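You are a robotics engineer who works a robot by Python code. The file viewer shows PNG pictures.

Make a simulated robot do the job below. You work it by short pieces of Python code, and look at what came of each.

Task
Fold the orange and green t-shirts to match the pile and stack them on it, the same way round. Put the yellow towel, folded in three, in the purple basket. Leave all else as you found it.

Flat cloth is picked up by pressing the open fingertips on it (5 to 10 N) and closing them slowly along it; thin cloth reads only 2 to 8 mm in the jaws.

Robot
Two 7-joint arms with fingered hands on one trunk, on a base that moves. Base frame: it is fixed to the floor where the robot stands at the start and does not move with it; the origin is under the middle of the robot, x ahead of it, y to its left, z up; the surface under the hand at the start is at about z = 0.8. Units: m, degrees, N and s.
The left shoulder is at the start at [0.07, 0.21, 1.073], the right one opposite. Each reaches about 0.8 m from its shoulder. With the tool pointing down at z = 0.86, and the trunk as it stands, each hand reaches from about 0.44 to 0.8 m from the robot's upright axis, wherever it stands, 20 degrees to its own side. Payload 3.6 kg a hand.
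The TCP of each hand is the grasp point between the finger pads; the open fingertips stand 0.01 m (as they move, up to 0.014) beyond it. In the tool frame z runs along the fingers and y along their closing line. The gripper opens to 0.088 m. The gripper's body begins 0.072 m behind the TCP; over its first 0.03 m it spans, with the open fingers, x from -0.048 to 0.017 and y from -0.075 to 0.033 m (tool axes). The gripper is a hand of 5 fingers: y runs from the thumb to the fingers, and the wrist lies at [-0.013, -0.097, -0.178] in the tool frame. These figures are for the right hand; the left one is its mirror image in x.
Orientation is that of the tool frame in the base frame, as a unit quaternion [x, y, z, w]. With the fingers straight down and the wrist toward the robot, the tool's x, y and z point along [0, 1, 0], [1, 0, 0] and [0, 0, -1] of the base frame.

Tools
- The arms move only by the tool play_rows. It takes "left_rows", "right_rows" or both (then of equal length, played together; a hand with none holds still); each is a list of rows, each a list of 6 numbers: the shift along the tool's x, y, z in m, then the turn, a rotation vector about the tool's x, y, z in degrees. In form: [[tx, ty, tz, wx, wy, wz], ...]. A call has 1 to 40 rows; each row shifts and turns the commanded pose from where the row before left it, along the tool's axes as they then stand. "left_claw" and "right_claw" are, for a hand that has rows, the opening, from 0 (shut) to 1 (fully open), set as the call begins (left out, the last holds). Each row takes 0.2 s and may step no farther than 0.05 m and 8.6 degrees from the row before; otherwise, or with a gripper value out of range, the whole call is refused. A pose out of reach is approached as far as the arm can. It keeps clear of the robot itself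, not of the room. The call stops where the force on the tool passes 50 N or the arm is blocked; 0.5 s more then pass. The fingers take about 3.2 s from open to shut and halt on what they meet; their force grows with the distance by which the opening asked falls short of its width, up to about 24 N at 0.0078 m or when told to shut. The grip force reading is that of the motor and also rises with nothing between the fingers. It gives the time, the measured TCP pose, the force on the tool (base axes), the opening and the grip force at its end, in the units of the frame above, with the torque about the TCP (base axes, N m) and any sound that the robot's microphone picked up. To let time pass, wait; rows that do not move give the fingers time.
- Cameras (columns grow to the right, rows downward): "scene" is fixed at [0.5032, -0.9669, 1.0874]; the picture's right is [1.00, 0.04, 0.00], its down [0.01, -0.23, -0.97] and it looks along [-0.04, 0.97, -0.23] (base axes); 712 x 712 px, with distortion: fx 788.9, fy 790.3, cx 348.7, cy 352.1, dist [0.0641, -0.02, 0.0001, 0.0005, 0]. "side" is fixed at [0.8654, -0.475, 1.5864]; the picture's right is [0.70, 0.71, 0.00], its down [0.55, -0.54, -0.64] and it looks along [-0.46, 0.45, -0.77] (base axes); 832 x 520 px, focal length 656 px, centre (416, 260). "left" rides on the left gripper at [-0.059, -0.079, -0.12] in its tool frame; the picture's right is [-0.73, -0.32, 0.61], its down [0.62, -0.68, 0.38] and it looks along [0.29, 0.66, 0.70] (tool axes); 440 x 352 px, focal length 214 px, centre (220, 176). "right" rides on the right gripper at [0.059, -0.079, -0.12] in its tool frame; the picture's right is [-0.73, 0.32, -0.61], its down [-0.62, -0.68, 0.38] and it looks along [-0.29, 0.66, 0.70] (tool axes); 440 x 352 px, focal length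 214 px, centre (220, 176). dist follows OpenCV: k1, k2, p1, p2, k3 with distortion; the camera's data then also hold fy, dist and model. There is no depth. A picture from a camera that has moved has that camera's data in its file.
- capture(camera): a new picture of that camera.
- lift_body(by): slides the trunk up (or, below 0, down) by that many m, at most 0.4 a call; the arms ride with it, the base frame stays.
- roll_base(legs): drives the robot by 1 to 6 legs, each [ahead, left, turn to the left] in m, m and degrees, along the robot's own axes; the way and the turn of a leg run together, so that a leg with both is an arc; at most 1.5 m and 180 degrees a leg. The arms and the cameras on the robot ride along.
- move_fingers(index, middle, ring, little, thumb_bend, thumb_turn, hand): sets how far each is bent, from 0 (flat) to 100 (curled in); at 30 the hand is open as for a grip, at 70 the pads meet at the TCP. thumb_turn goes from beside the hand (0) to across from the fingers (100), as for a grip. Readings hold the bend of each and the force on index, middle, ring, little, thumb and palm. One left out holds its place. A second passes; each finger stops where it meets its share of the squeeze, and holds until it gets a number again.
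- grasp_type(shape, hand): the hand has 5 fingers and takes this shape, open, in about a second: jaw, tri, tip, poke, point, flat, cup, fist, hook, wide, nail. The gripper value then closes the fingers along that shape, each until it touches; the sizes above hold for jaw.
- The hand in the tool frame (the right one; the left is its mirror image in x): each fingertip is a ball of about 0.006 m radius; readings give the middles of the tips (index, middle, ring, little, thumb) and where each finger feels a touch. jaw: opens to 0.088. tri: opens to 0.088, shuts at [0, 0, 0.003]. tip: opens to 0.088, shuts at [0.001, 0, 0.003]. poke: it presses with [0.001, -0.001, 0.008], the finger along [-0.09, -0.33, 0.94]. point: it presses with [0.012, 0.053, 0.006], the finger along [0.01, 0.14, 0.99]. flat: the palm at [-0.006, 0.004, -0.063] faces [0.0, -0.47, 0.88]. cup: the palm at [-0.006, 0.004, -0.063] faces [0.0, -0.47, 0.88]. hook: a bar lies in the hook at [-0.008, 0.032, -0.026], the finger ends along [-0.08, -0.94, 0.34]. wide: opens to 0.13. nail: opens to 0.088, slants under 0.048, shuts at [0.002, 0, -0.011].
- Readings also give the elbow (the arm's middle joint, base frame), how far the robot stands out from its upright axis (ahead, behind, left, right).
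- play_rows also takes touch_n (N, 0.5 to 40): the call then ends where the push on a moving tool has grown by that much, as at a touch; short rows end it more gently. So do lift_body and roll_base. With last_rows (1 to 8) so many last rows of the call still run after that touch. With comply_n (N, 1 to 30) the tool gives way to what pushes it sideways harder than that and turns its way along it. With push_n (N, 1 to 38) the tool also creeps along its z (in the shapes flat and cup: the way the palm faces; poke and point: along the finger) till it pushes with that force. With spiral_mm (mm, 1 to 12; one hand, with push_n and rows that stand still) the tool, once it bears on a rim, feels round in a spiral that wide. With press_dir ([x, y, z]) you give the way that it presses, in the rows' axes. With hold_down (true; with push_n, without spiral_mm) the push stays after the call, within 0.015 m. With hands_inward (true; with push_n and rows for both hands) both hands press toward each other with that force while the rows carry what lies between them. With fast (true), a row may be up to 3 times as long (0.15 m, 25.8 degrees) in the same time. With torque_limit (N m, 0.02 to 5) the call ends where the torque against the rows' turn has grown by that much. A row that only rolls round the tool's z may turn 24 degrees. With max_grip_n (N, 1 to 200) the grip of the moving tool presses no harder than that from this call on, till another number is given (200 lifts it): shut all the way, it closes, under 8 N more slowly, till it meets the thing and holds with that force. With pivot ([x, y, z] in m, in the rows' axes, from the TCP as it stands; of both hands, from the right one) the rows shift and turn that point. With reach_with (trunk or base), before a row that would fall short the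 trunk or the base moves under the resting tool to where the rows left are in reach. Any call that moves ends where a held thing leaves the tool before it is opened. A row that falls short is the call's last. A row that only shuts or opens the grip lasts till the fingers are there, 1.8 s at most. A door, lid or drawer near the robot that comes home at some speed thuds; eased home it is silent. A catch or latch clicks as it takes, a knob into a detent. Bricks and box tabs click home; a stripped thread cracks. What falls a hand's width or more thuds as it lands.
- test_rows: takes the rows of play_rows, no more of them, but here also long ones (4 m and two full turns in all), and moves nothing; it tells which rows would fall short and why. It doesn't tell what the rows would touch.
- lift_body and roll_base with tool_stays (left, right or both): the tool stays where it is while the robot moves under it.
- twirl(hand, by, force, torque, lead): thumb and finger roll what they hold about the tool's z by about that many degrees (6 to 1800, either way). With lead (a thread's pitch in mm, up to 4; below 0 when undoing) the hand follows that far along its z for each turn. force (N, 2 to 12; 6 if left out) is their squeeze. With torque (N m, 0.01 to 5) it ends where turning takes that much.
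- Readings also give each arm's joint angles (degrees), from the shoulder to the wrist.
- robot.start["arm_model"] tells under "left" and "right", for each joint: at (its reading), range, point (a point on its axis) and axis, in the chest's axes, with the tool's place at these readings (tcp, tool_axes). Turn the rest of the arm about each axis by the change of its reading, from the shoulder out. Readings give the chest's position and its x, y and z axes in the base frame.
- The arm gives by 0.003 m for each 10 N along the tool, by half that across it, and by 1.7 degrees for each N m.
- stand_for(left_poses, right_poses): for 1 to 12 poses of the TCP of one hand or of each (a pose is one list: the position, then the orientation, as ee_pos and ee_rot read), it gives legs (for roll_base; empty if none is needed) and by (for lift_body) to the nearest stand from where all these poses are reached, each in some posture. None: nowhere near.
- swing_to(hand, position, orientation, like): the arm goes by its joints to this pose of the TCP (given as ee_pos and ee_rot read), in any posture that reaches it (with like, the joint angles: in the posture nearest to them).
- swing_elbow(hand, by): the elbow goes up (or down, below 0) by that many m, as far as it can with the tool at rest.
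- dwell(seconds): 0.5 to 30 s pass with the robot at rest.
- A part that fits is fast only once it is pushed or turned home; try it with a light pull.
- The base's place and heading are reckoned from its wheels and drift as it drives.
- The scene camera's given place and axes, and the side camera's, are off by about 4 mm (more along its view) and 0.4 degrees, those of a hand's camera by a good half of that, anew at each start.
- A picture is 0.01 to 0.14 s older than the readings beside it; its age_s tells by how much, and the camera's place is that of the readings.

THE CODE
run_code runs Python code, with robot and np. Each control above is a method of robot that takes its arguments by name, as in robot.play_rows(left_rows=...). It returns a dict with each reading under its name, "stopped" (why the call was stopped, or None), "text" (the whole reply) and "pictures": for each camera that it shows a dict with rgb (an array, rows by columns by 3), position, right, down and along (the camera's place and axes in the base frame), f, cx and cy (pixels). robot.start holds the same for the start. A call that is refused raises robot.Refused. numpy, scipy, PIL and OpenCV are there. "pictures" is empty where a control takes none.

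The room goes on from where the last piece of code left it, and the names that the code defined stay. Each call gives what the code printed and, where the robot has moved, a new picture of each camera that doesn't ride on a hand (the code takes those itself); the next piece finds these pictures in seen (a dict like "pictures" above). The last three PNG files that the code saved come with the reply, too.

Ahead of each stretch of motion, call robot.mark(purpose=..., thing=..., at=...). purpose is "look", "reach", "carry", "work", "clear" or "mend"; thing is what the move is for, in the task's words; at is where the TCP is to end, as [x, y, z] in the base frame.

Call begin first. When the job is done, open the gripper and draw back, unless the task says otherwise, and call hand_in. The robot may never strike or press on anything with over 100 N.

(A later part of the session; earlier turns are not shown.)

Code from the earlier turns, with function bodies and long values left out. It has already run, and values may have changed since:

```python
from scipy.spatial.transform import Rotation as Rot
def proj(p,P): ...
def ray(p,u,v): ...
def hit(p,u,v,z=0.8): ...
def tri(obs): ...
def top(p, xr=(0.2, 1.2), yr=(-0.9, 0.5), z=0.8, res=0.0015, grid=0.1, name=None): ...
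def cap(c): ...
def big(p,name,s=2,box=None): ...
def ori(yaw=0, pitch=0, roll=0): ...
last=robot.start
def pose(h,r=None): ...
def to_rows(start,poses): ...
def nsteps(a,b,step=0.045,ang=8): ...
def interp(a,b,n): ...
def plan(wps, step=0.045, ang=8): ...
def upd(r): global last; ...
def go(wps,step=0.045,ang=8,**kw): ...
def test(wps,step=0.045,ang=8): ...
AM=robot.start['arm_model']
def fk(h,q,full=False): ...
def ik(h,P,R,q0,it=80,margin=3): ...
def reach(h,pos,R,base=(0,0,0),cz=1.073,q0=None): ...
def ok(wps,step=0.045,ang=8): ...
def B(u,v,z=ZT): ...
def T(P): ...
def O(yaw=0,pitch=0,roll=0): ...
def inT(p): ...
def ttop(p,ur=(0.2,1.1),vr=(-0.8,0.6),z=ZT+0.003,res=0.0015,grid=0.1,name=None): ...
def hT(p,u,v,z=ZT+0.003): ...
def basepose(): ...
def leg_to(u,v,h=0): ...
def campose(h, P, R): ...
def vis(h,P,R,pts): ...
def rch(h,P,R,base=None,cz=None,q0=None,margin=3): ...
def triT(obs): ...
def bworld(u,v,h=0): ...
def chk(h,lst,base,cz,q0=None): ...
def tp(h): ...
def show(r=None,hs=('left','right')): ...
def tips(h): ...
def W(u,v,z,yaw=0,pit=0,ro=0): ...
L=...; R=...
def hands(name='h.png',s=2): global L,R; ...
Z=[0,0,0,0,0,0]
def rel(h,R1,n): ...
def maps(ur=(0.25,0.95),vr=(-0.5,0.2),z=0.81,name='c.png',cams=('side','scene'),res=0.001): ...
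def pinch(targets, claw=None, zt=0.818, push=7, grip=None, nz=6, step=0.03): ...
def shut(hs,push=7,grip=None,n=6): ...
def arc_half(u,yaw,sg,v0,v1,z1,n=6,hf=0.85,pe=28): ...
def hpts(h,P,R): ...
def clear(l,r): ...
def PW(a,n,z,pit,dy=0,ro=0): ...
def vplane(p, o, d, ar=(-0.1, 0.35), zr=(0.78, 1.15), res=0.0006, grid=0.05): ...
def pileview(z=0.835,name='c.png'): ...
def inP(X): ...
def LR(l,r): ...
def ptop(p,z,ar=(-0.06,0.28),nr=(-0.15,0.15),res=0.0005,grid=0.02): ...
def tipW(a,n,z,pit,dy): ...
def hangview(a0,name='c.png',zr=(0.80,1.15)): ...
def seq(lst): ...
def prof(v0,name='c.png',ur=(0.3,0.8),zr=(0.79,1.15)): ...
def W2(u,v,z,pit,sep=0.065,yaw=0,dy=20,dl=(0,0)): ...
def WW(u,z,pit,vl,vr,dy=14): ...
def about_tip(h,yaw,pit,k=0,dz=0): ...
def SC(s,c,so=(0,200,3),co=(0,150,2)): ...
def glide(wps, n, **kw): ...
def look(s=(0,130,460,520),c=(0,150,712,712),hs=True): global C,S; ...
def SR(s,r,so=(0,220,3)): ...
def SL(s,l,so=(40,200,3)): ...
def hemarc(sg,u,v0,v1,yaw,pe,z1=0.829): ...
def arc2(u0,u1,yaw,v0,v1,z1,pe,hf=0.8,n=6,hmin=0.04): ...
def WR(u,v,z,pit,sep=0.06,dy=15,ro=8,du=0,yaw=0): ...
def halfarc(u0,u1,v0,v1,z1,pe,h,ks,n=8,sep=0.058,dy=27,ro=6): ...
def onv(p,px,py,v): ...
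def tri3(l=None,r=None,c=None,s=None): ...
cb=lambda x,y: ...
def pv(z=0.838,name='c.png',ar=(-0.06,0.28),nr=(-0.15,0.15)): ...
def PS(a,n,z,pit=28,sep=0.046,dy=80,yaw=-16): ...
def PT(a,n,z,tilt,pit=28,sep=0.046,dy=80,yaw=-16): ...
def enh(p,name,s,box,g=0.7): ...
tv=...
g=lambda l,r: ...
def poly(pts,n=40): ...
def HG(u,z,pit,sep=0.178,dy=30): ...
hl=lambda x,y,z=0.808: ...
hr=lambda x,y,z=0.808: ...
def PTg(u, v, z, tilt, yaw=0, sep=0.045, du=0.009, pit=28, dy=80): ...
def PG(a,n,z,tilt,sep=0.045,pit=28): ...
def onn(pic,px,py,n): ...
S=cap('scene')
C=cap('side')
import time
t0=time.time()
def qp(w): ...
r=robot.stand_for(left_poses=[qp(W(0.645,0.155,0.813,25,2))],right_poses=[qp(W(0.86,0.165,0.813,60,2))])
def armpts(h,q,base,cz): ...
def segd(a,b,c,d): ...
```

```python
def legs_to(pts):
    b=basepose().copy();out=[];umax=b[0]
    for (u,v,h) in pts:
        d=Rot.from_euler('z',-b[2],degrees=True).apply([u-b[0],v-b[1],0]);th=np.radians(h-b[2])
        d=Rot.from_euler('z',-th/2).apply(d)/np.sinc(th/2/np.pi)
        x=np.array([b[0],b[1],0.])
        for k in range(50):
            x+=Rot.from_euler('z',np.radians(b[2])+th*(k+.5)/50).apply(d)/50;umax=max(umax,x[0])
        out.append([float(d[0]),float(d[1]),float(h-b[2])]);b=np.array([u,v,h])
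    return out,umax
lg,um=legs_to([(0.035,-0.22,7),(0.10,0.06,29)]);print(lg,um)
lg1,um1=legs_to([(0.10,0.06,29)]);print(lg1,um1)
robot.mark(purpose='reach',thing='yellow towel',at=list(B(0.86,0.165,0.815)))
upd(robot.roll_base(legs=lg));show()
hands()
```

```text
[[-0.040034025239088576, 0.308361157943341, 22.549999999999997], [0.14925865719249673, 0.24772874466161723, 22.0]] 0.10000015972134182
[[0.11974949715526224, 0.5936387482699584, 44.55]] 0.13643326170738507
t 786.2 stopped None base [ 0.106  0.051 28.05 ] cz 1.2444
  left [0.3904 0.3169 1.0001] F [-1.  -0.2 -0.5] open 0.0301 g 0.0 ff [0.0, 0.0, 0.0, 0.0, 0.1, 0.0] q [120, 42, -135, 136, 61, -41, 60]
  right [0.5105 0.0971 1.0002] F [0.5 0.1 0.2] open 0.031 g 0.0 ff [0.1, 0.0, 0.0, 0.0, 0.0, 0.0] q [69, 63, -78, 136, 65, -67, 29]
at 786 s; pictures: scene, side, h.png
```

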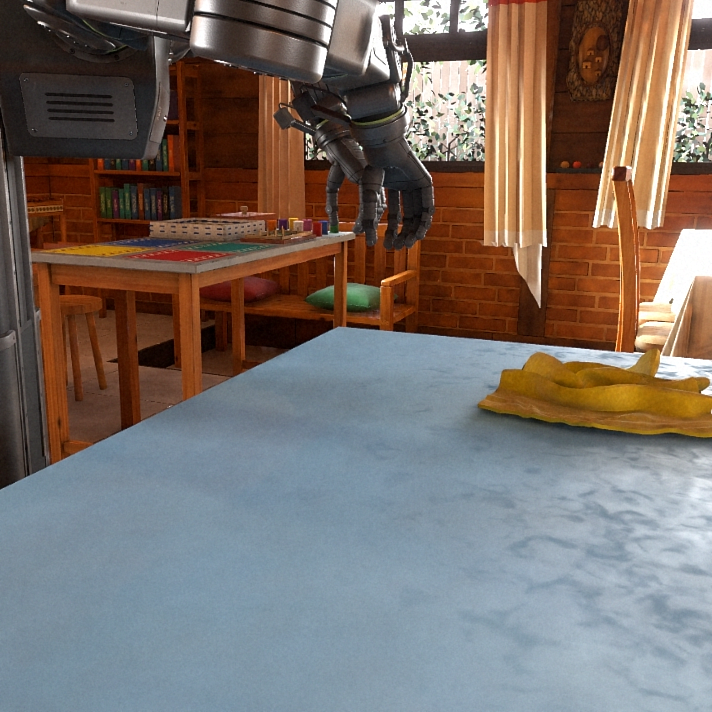

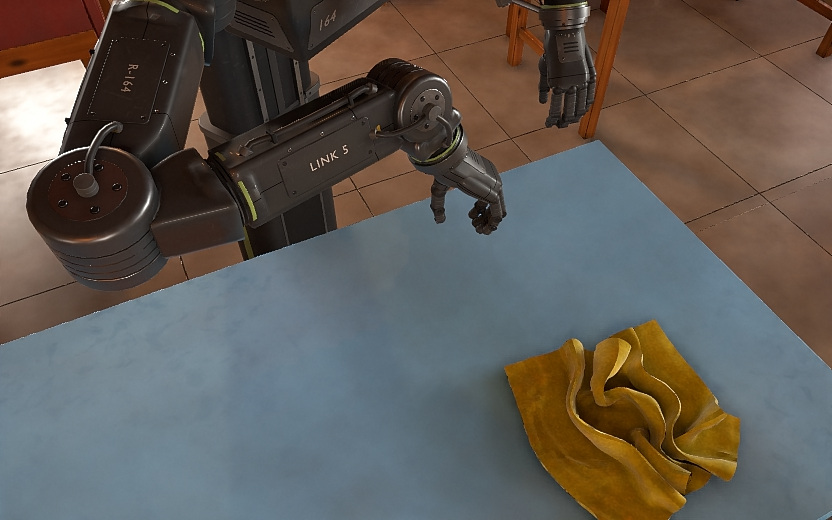

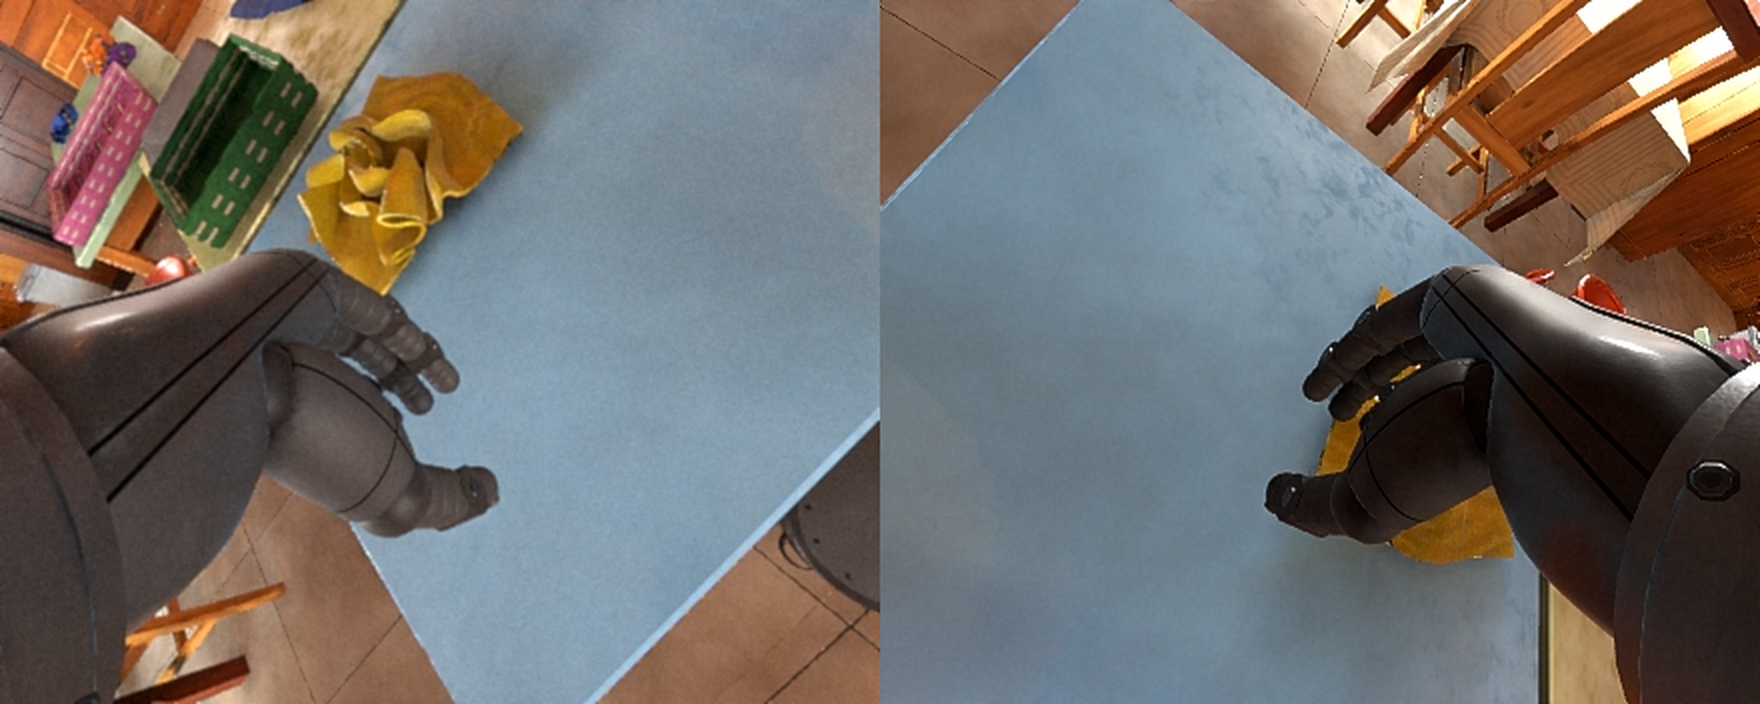

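```python
print('D',LR((378,75),(1513,557)),'Bc',LR((387,293),(1383,287)))
print('A',hl(522,128,0.808),'D',hl(378,75,0.808),hr(1513,557,0.808),'Bc',hl(387,293,0.808),hr(1383,287,0.808),'Cc',hl(310,240,0.808))
S=cap('scene');C=cap('side')
print('A fixed',triT([(S,477.5,405),(C,504.5,366)]))
tv((0.56,0.96),(0.05,0.42),0.808,0.0008,[L,R,C],'c.png',0.05)
enh(L,'a.png',7,(140,25,275,155),0.8)
```

```text
D (array([0.8953, 0.1032, 0.8155]), array([0.0004, 0.0004])) Bc (array([0.6507, 0.3199, 0.8258]), array([0.0057, 0.0057]))
A [0.6324 0.1097] D [0.9099 0.0991] [0.9054 0.1041] Bc [0.6614 0.3201] [0.67   0.3407] Cc [0.8393 0.3316]
A fixed (array([0.6097, 0.1359, 0.8101]), array([0.001, 0.001]))
at 786 s; pictures: c.png, a.png
```

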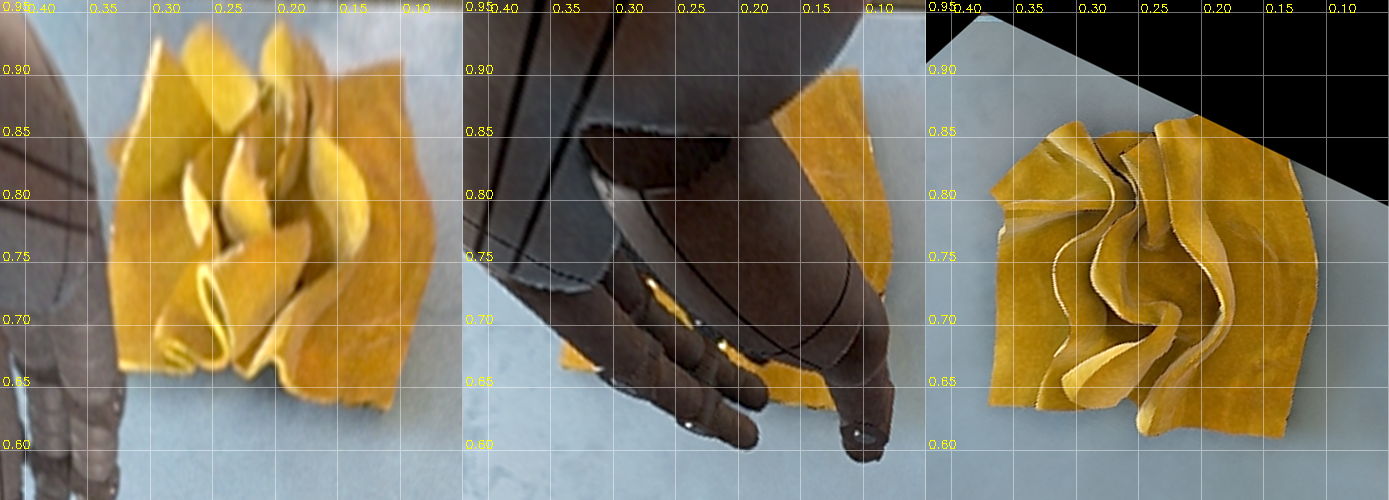

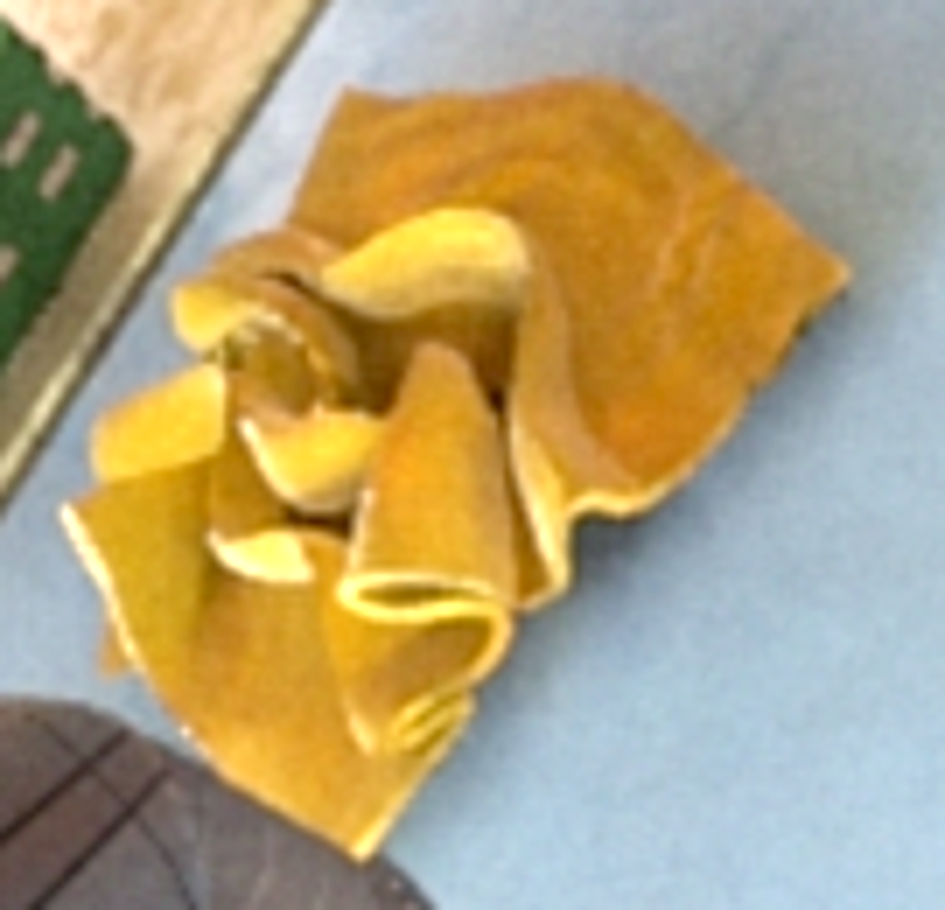

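```python
w={'left':[W(0.655,0.128,1.045,25,2)],'right':[W(0.855,0.118,1.045,62,2)]}
w2={'left':w['left']+[W(0.665,0.128,0.977,25,2)],'right':w['right']+[W(0.868,0.124,0.977,62,2)]}
print(ok(w2))
if ok(w):
    go(w,step=0.04)
    upd(robot.lift_body(by=-0.165));show()
    hands();tv((0.58,0.96),(0.04,0.26),0.809,0.0005,[L,R],'c.png',0.02)
```

```text
True
t 789.4 stopped None base [ 0.106  0.052 28.15 ] cz 1.2437
  left [0.6551 0.1305 1.0444] F [ 0.3 -0.4 -0.1] open 0.0301 g 0.1 ff [0.0, 0.0, 0.0, 0.1, 0.1, 0.1] q [97, -13, -102, 74, 60, -76, 91]
  right [0.8547 0.1203 1.044 ] F [ 0.8 -0.1  0.2] open 0.031 g 0.1 ff [0.0, 0.0, 0.0, 0.1, 0.1, 0.0] q [78, 39, -68, 53, 90, -60, -27]
t 792.0 stopped None base [ 0.106  0.052 28.15 ] cz 1.077
  left [0.6547 0.1307 0.8808] F [-0.3 -0.4 -0.1] open 0.0301 g 0.0 ff [0.1, 0.1, 0.0, 0.1, 0.0, 0.1] q [97, -13, -102, 74, 61, -76, 91]
  right [0.8536 0.121  0.8802] F [ 0.7 -0.4  0.6] open 0.031 g 0.1 ff [0.1, 0.0, 0.0, 0.1, 0.1, 0.0] q [79, 40, -70, 53, 92, -60, -27]
at 792 s; pictures: scene, side, h.png, c.png
```

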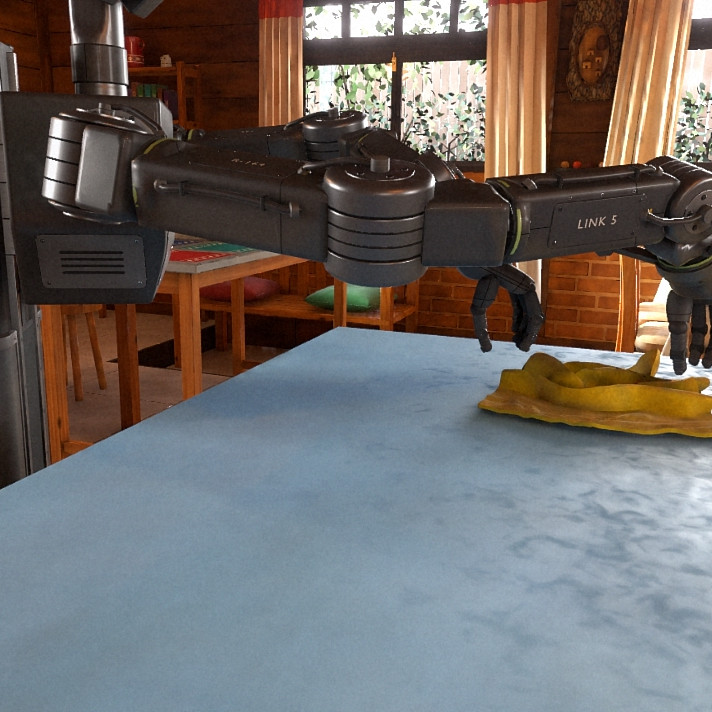

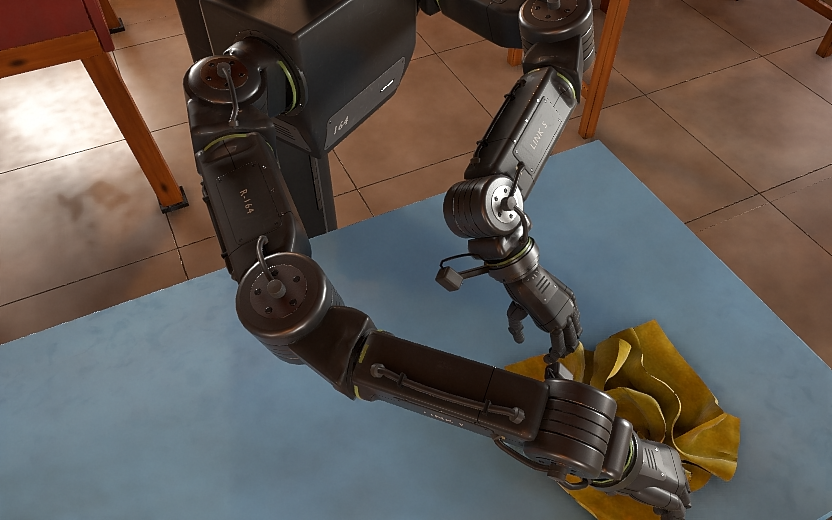

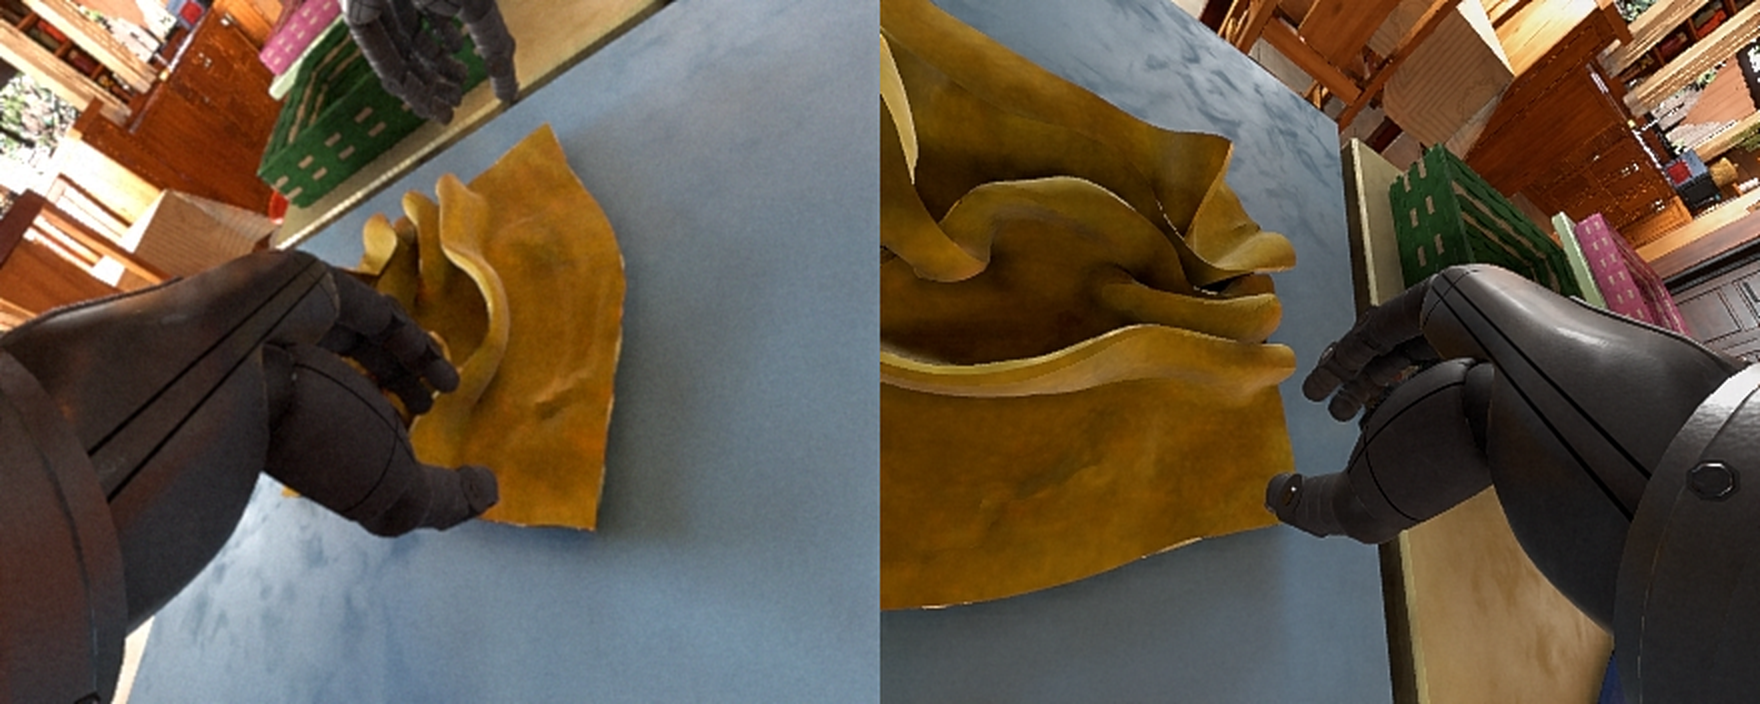

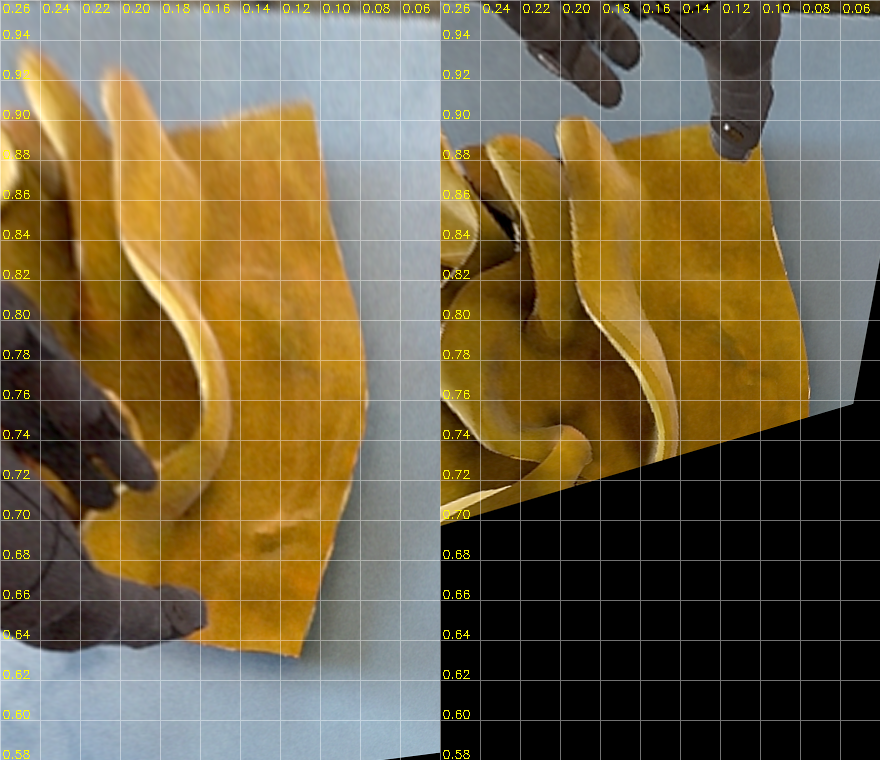

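```python
robot.mark(purpose='reach',thing='yellow towel',at=list(B(0.868,0.123,0.815)))
if pinch({'left':(0.662,0.126,25,2,0),'right':(0.868,0.123,62,2,0)},claw=0.38,zt=0.819):
    print(np.round(tips('left'),3),np.round(tips('right'),3))
    shut(['left','right'],grip=14)
    hands()
```

```text
t 794.0 stopped None base [ 0.106  0.052 28.15 ] cz 1.0794
  left [0.6618 0.1264 0.8185] F [ 0.3 -0.4 -0.2] open 0.0326 g 0.0 ff [0.0, 0.0, 0.0, 0.0, 0.0, 0.1] q [84, -14, -100, 68, 48, -76, 89]
  right [0.8686 0.123  0.8183] F [ 1.1 -0.1  0.7] open 0.0326 g 0.0 ff [0.1, 0.0, 0.0, 0.0, 0.1, 0.0] q [74, 34, -68, 40, 94, -55, -37]
t 795.3 stopped None base [ 0.106  0.052 28.15 ] cz 1.0796
  left [0.6612 0.1261 0.8127] F [ 0.2 -0.7  6.8] open 0.0332 g 0.1 ff [0.1, 0.1, 0.0, 0.0, 0.1, 0.0] q [83, -15, -100, 67, 48, -75, 88]
  right [0.8682 0.123  0.8133] F [0.3 0.2 6.4] open 0.033 g 0.0 ff [0.1, 0.0, 0.0, 0.0, 0.0, 0.1] q [74, 33, -68, 38, 94, -54, -38]
[[0.685 0.131 0.811]
 [0.678 0.144 0.81 ]
 [0.672 0.157 0.813]
 [0.667 0.169 0.823]
 [0.64  0.116 0.81 ]] [[0.875 0.145 0.811]
 [0.887 0.139 0.811]
 [0.899 0.132 0.814]
 [0.911 0.127 0.824]
 [0.858 0.103 0.81 ]]
t 798.5 stopped None base [ 0.106  0.052 28.15 ] cz 1.0794
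  left [0.6615 0.1258 0.8126] F [-0.5 -0.2  6.6] open 0.0 g 13.7 ff [0.0, 0.0, 0.0, 0.1, 0.0, 0.0] q [83, -15, -100, 67, 47, -75, 88]
  right [0.868  0.1231 0.8132] F [-0.8 -1.2  7. ] open 0.0 g 13.6 ff [0.1, 0.0, 0.0, 0.1, 0.0, 0.0] q [73, 33, -67, 38, 94, -54, -38]
at 799 s; pictures: scene, side, h.png
```

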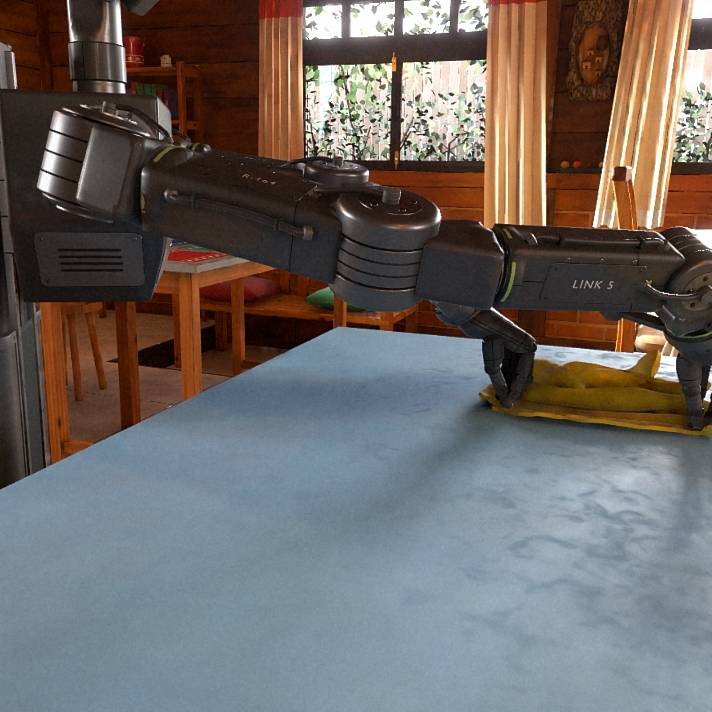

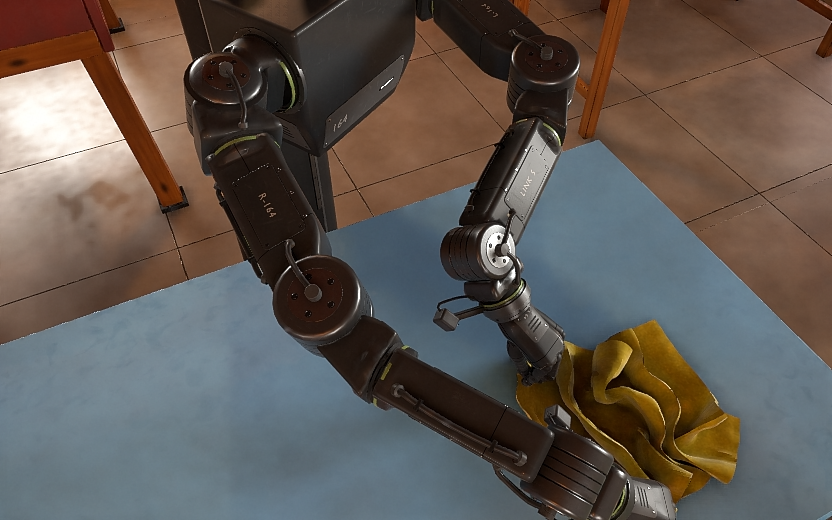

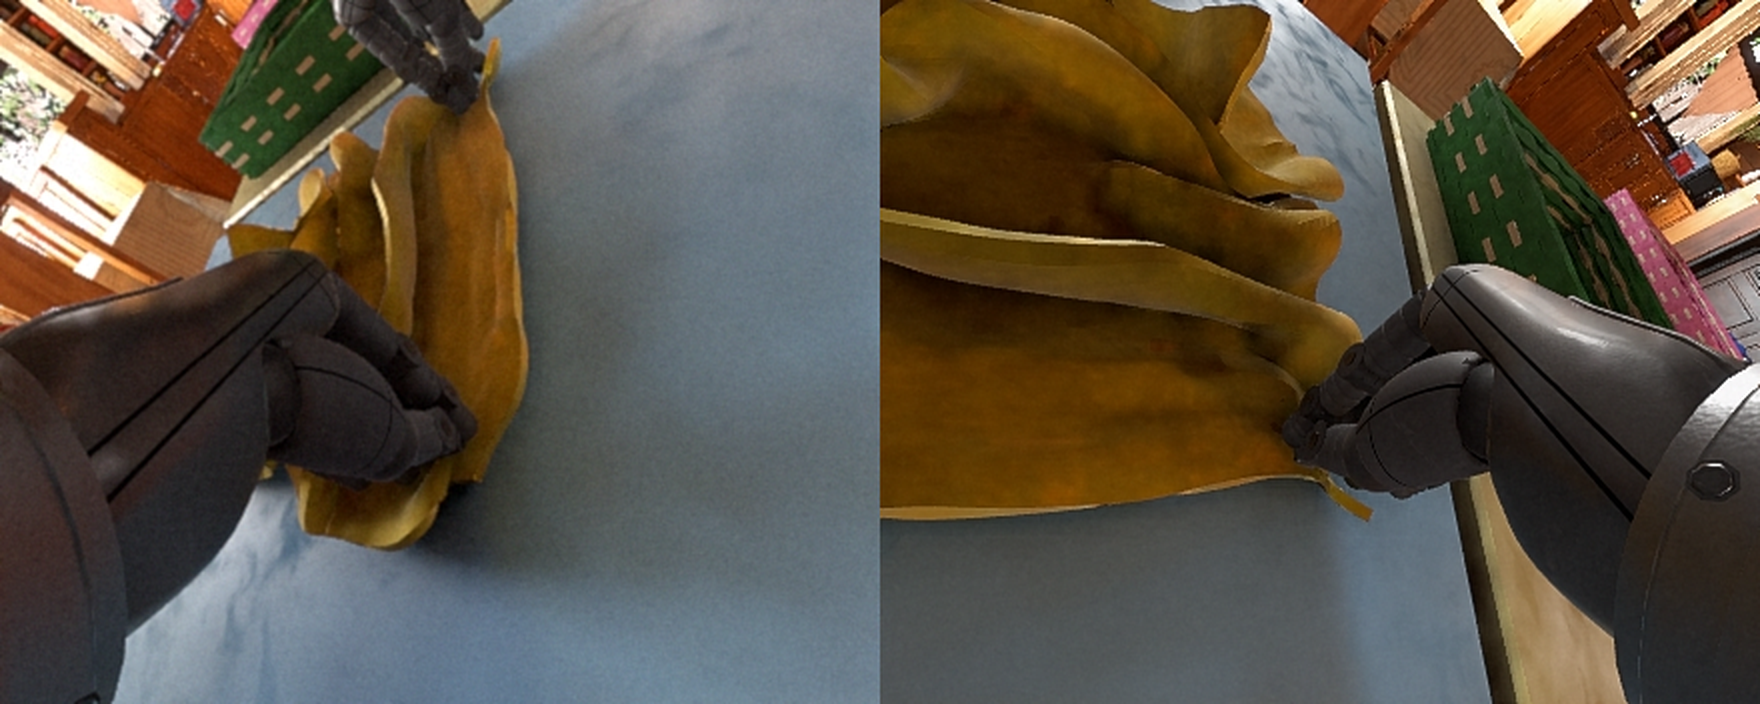

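```python
robot.mark(purpose='work',thing='yellow towel',at=list(B(0.66,0.0,1.36)))
upd(robot.lift_body(by=0.10));show()
hands()
```

```text
t 800.5 stopped None base [ 0.106  0.052 28.05 ] cz 1.1793
  left [0.6626 0.1262 0.9087] F [-0.9 -0.2 -0.4] open 0.0 g 3.4 ff [0.0, 0.1, 0.0, 0.0, 0.0, 0.0] q [83, -15, -101, 67, 47, -75, 89]
  right [0.8692 0.1235 0.9087] F [ 0.4 -0.4 -0.3] open 0.0 g 2.9 ff [0.1, 0.0, 0.0, 0.0, 0.0, 0.0] q [73, 33, -68, 39, 94, -54, -38]
at 801 s; pictures: scene, side, h.png
```

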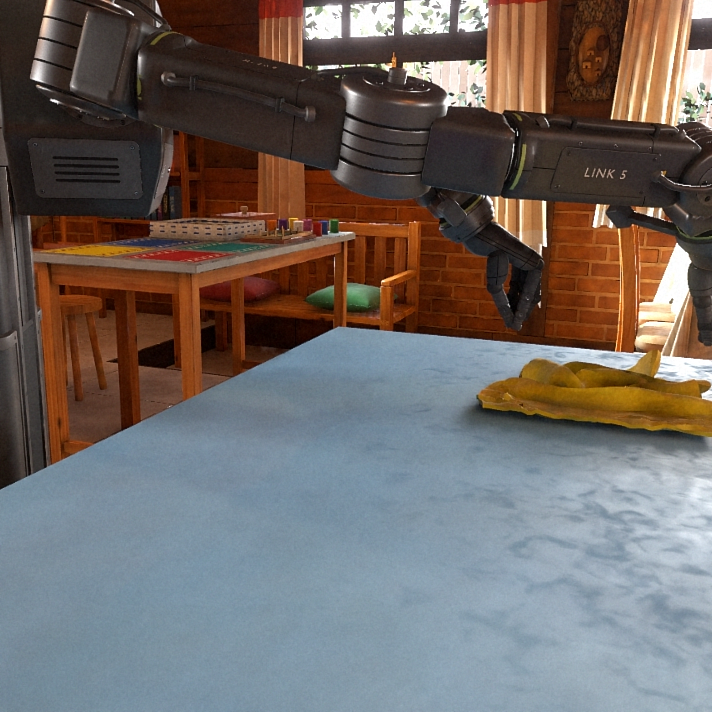

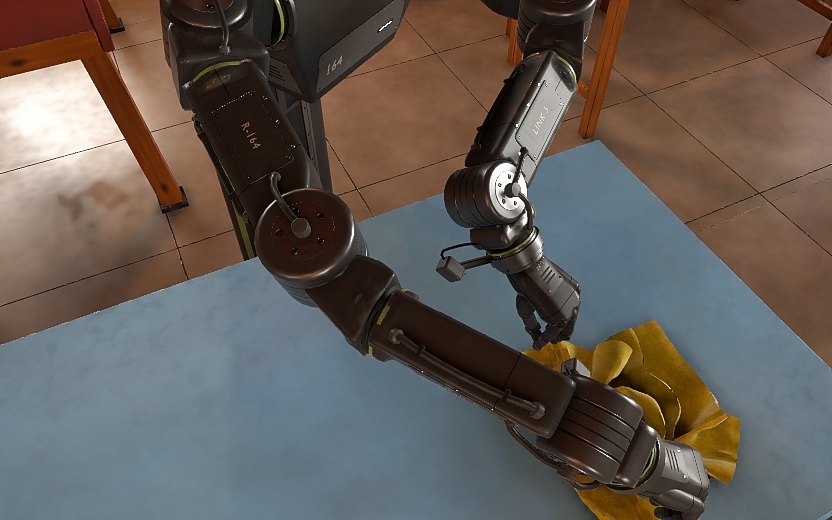

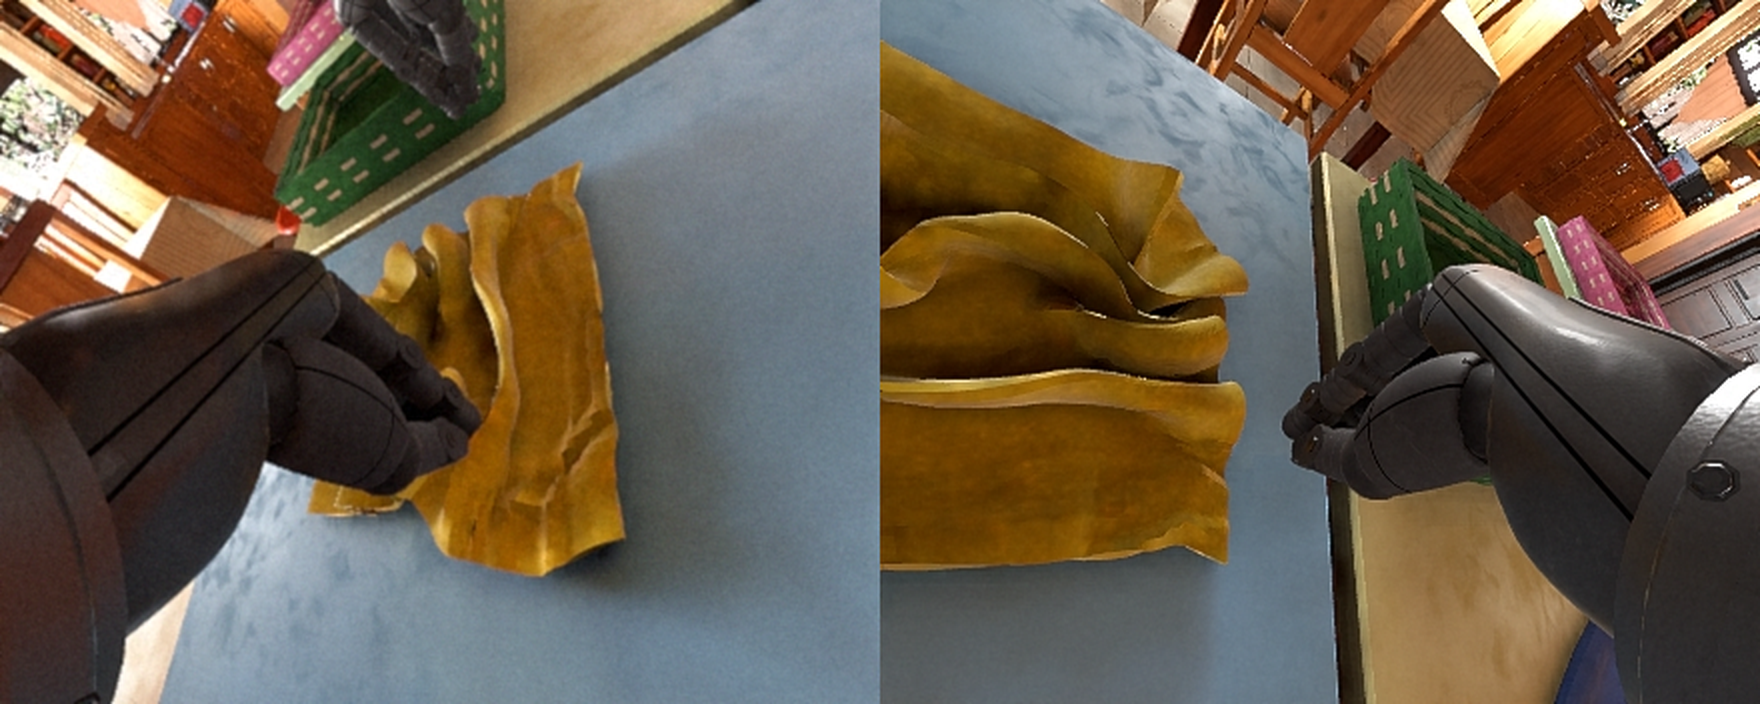

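```python
S=cap('scene');C=cap('side')
print('D',LR((582,163),(1228,563)),'farnotch',LR((527,195),(1222,478)),'ridge',LR((470,210),(1243,385)))
enh(S,'b.png',6,(465,335,712,450),0.8)
enh(L,'a.png',6,(180,70,330,300),0.8)
tv((0.58,0.96),(0.04,0.26),0.812,0.0005,[L,R],'c.png',0.02)
```

```text
D (array([0.8901, 0.0878, 0.8093]), array([0.0001, 0.0001])) farnotch (array([0.8839, 0.1299, 0.8126]), array([0.0013, 0.0013])) ridge (array([0.8923, 0.1802, 0.8204]), array([0.001, 0.001]))
at 804 s; pictures: b.png, a.png, c.png
```

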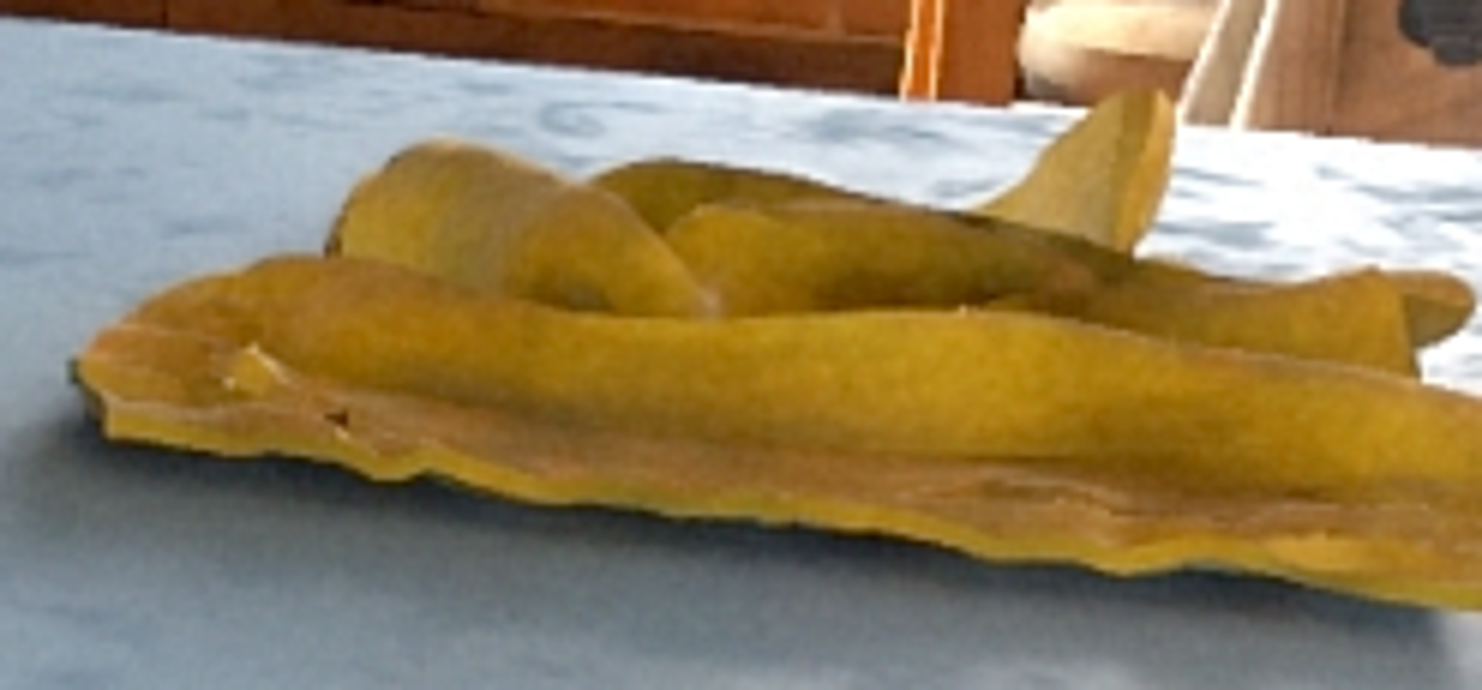

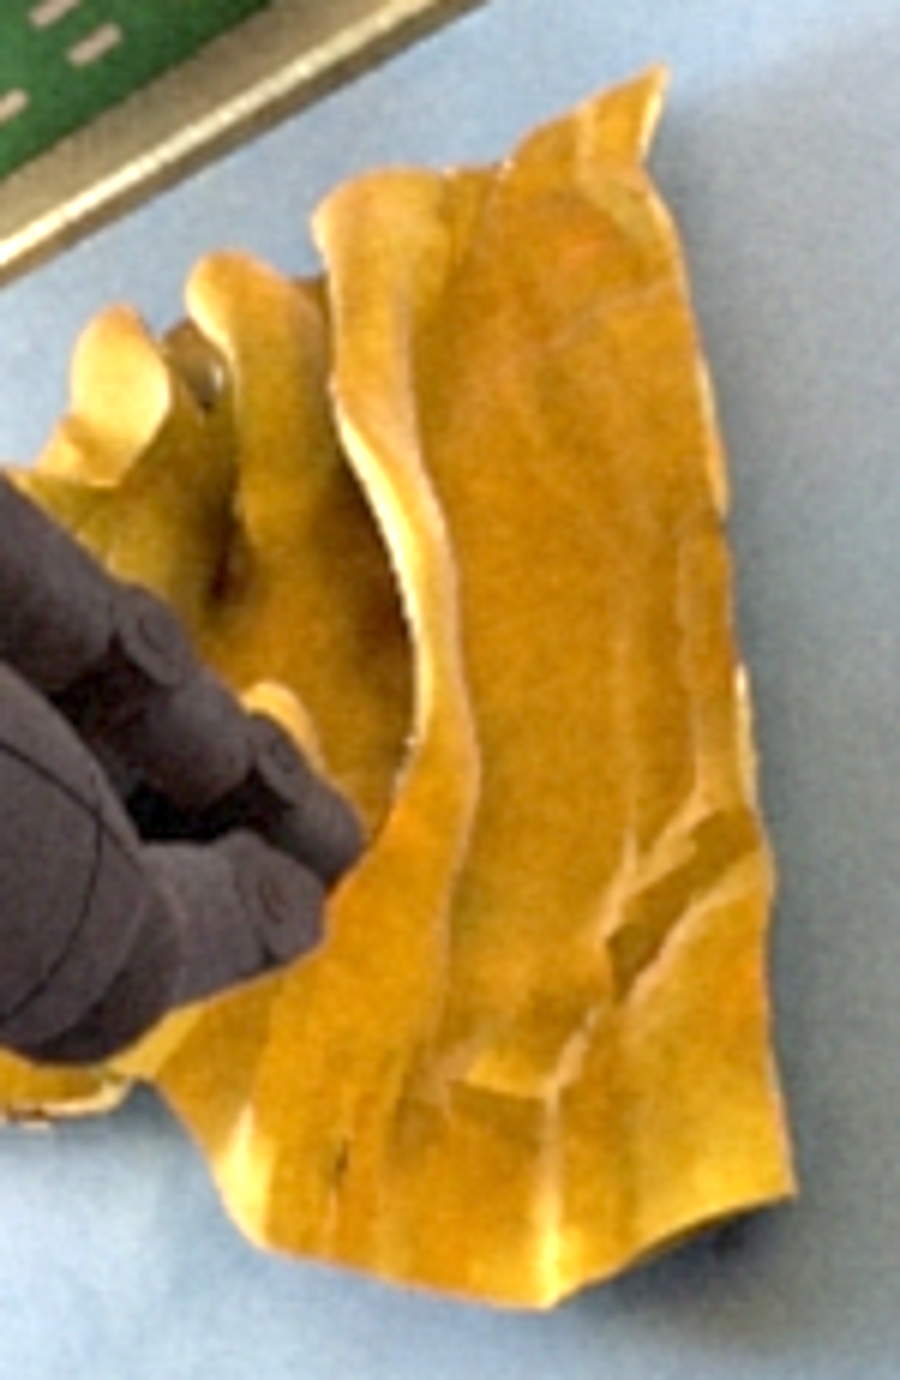

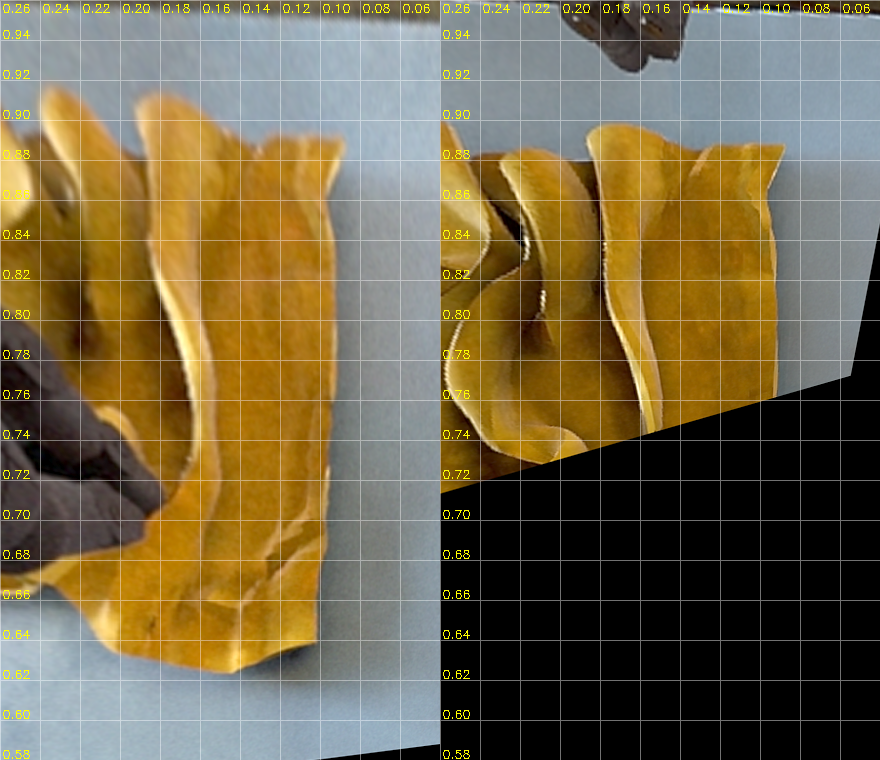

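```python
print('A',onv(S,482.5,407.5,0.128),'arch',onv(S,477,396.7,0.168),onv(S,507,377.5,0.225))
for z in (0.806,0.812,0.818,0.824): print(z,hl(624,540,z),hl(545,575,z),hl(447,555,z))
print(tp('left'),tp('right'),np.round(tips('left'),3))
base=tuple(basepose())
for cz in (1.08,1.13,1.18):
    print(cz,[ (y,p,chk('left',[(0.655,0.125,0.815,y,p)],base,cz)[0]) for y in (10,25,40) for p in (5,20,28)])
    print(cz,[ (y,p,chk('right',[(0.86,0.12,0.815,y,p)],base,cz)[0]) for y in (60,75,85) for p in (3,12,28)])
```

```text
A [0.61627571 0.128      0.8106403 ] arch [0.60121703 0.168      0.8110045 ] [0.62708025 0.225      0.82336121]
0.806 [0.6383 0.1041] [0.624  0.1451] [0.6345 0.2066]
0.812 [0.6376 0.1023] [0.6237 0.1422] [0.6339 0.202 ]
0.818 [0.6369 0.1005] [0.6234 0.1393] [0.6333 0.1974]
0.824 [0.6362 0.0987] [0.6231 0.1363] [0.6327 0.1929]
[0.6626 0.1262 0.9087] [0.8692 0.1235 0.9087] [[0.666 0.122 0.906]
 [0.661 0.136 0.904]
 [0.655 0.149 0.908]
 [0.651 0.159 0.92 ]
 [0.66  0.127 0.908]]
1.08 [(10, 5, '#'), (10, 20, '#'), (10, 28, '#'), (25, 5, '#'), (25, 20, '.'), (25, 28, '.'), (40, 5, '.'), (40, 20, '.'), (40, 28, '.')]
1.08 [(60, 3, '#'), (60, 12, '#'), (60, 28, '#'), (75, 3, '#'), (75, 12, '#'), (75, 28, '#'), (85, 3, '.'), (85, 12, '.'), (85, 28, '.')]
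1.13 [(10, 5, '#'), (10, 20, '#'), (10, 28, '#'), (25, 5, '#'), (25, 20, '.'), (25, 28, '#'), (40, 5, '.'), (40, 20, '.'), (40, 28, '.')]
1.13 [(60, 3, '#'), (60, 12, '#'), (60, 28, '#'), (75, 3, '.'), (75, 12, '#'), (75, 28, '#'), (85, 3, '.'), (85, 12, '.'), (85, 28, '.')]
1.18 [(10, 5, '#'), (10, 20, '#'), (10, 28, '#'), (25, 5, '#'), (25, 20, '#'), (25, 28, '#'), (40, 5, '.'), (40, 20, '.'), (40, 28, '.')]
1.18 [(60, 3, '#'), (60, 12, '#'), (60, 28, '#'), (75, 3, '.'), (75, 12, '.'), (75, 28, '.'), (85, 3, '.'), (85, 12, '.'), (85, 28, '.')]
at 804 s; pictures: none, as the robot has not moved
```

```python
robot.mark(purpose='mend',thing='yellow towel',at=list(B(0.674,0.126,0.813)))
upd(robot.lift_body(by=-0.055));show()
w={'left':[W(0.674,0.126,0.835,26,2),W(0.674,0.126,0.818,26,2)],'right':[W(0.856,0.126,0.855,64,2),W(0.856,0.126,0.852,64,2)]}
if ok(w,0.008) and ok({'right':[W(0.86,0.128,0.81,64,2)]}):
    go(w,step=0.008,left_claw=0.58,right_claw=0.55)
    upd(robot.play_rows(left_rows=[Z]*5,push_n=9));show(hs=('left',))
    print(np.round(tips('left'),3))
    shut(['left'],push=9,grip=20,n=10)
    hands();tv((0.58,0.96),(0.04,0.26),0.81,0.0005,[L,R],'c.png',0.02)
```

```text
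t 805.1 stopped None base [ 0.106  0.052 28.15 ] cz 1.1235
  left [0.6624 0.1263 0.854 ] F [-0.2 -1.3  0. ] open 0.0 g 2.6 ff [0.0, 0.0, 0.1, 0.0, 0.0, 0.0] q [83, -15, -100, 67, 47, -75, 89]
  right [0.8692 0.1231 0.8547] F [ 0.1 -0.1  0.5] open 0.0 g 3.2 ff [0.0, 0.0, 0.0, 0.1, 0.1, 0.0] q [73, 33, -68, 39, 94, -54, -38]
t 807.3 stopped None base [ 0.106  0.052 28.05 ] cz 1.125
  left [0.6736 0.1264 0.8179] F [-0.8 -1.1  1.8] open 0.0506 g 0.0 ff [0.1, 0.0, 0.0, 0.0, 0.0, 0.1] q [75, -18, -96, 58, 39, -74, 84]
  right [0.855  0.1255 0.8523] F [ 0.6 -0.9  0.1] open 0.0493 g 0.1 ff [0.1, 0.1, 0.0, 0.1, 0.0, 0.1] q [72, 36, -68, 46, 93, -54, -36]
t 808.6 stopped None base [ 0.106  0.052 28.05 ] cz 1.125
  left [0.6741 0.126  0.8142] F [-0.2 -1.6  4.3] open 0.0506 g 0.0 ff [0.1, 0.0, 0.0, 0.1, 0.0, 0.1] q [74, -18, -97, 58, 38, -73, 84]
[[0.704 0.135 0.811]
 [0.698 0.147 0.812]
 [0.693 0.16  0.815]
 [0.688 0.172 0.826]
 [0.646 0.112 0.811]]
t 813.5 stopped None base [ 0.106  0.052 28.05 ] cz 1.125
  left [0.6733 0.1252 0.8135] F [-0.3 -0.9  8.5] open 0.0 g 21.1 ff [0.0, 0.0, 0.1, 0.1, 0.0, 0.0] q [74, -18, -97, 57, 38, -73, 84]
at 814 s; pictures: scene, side, h.png, c.png
```

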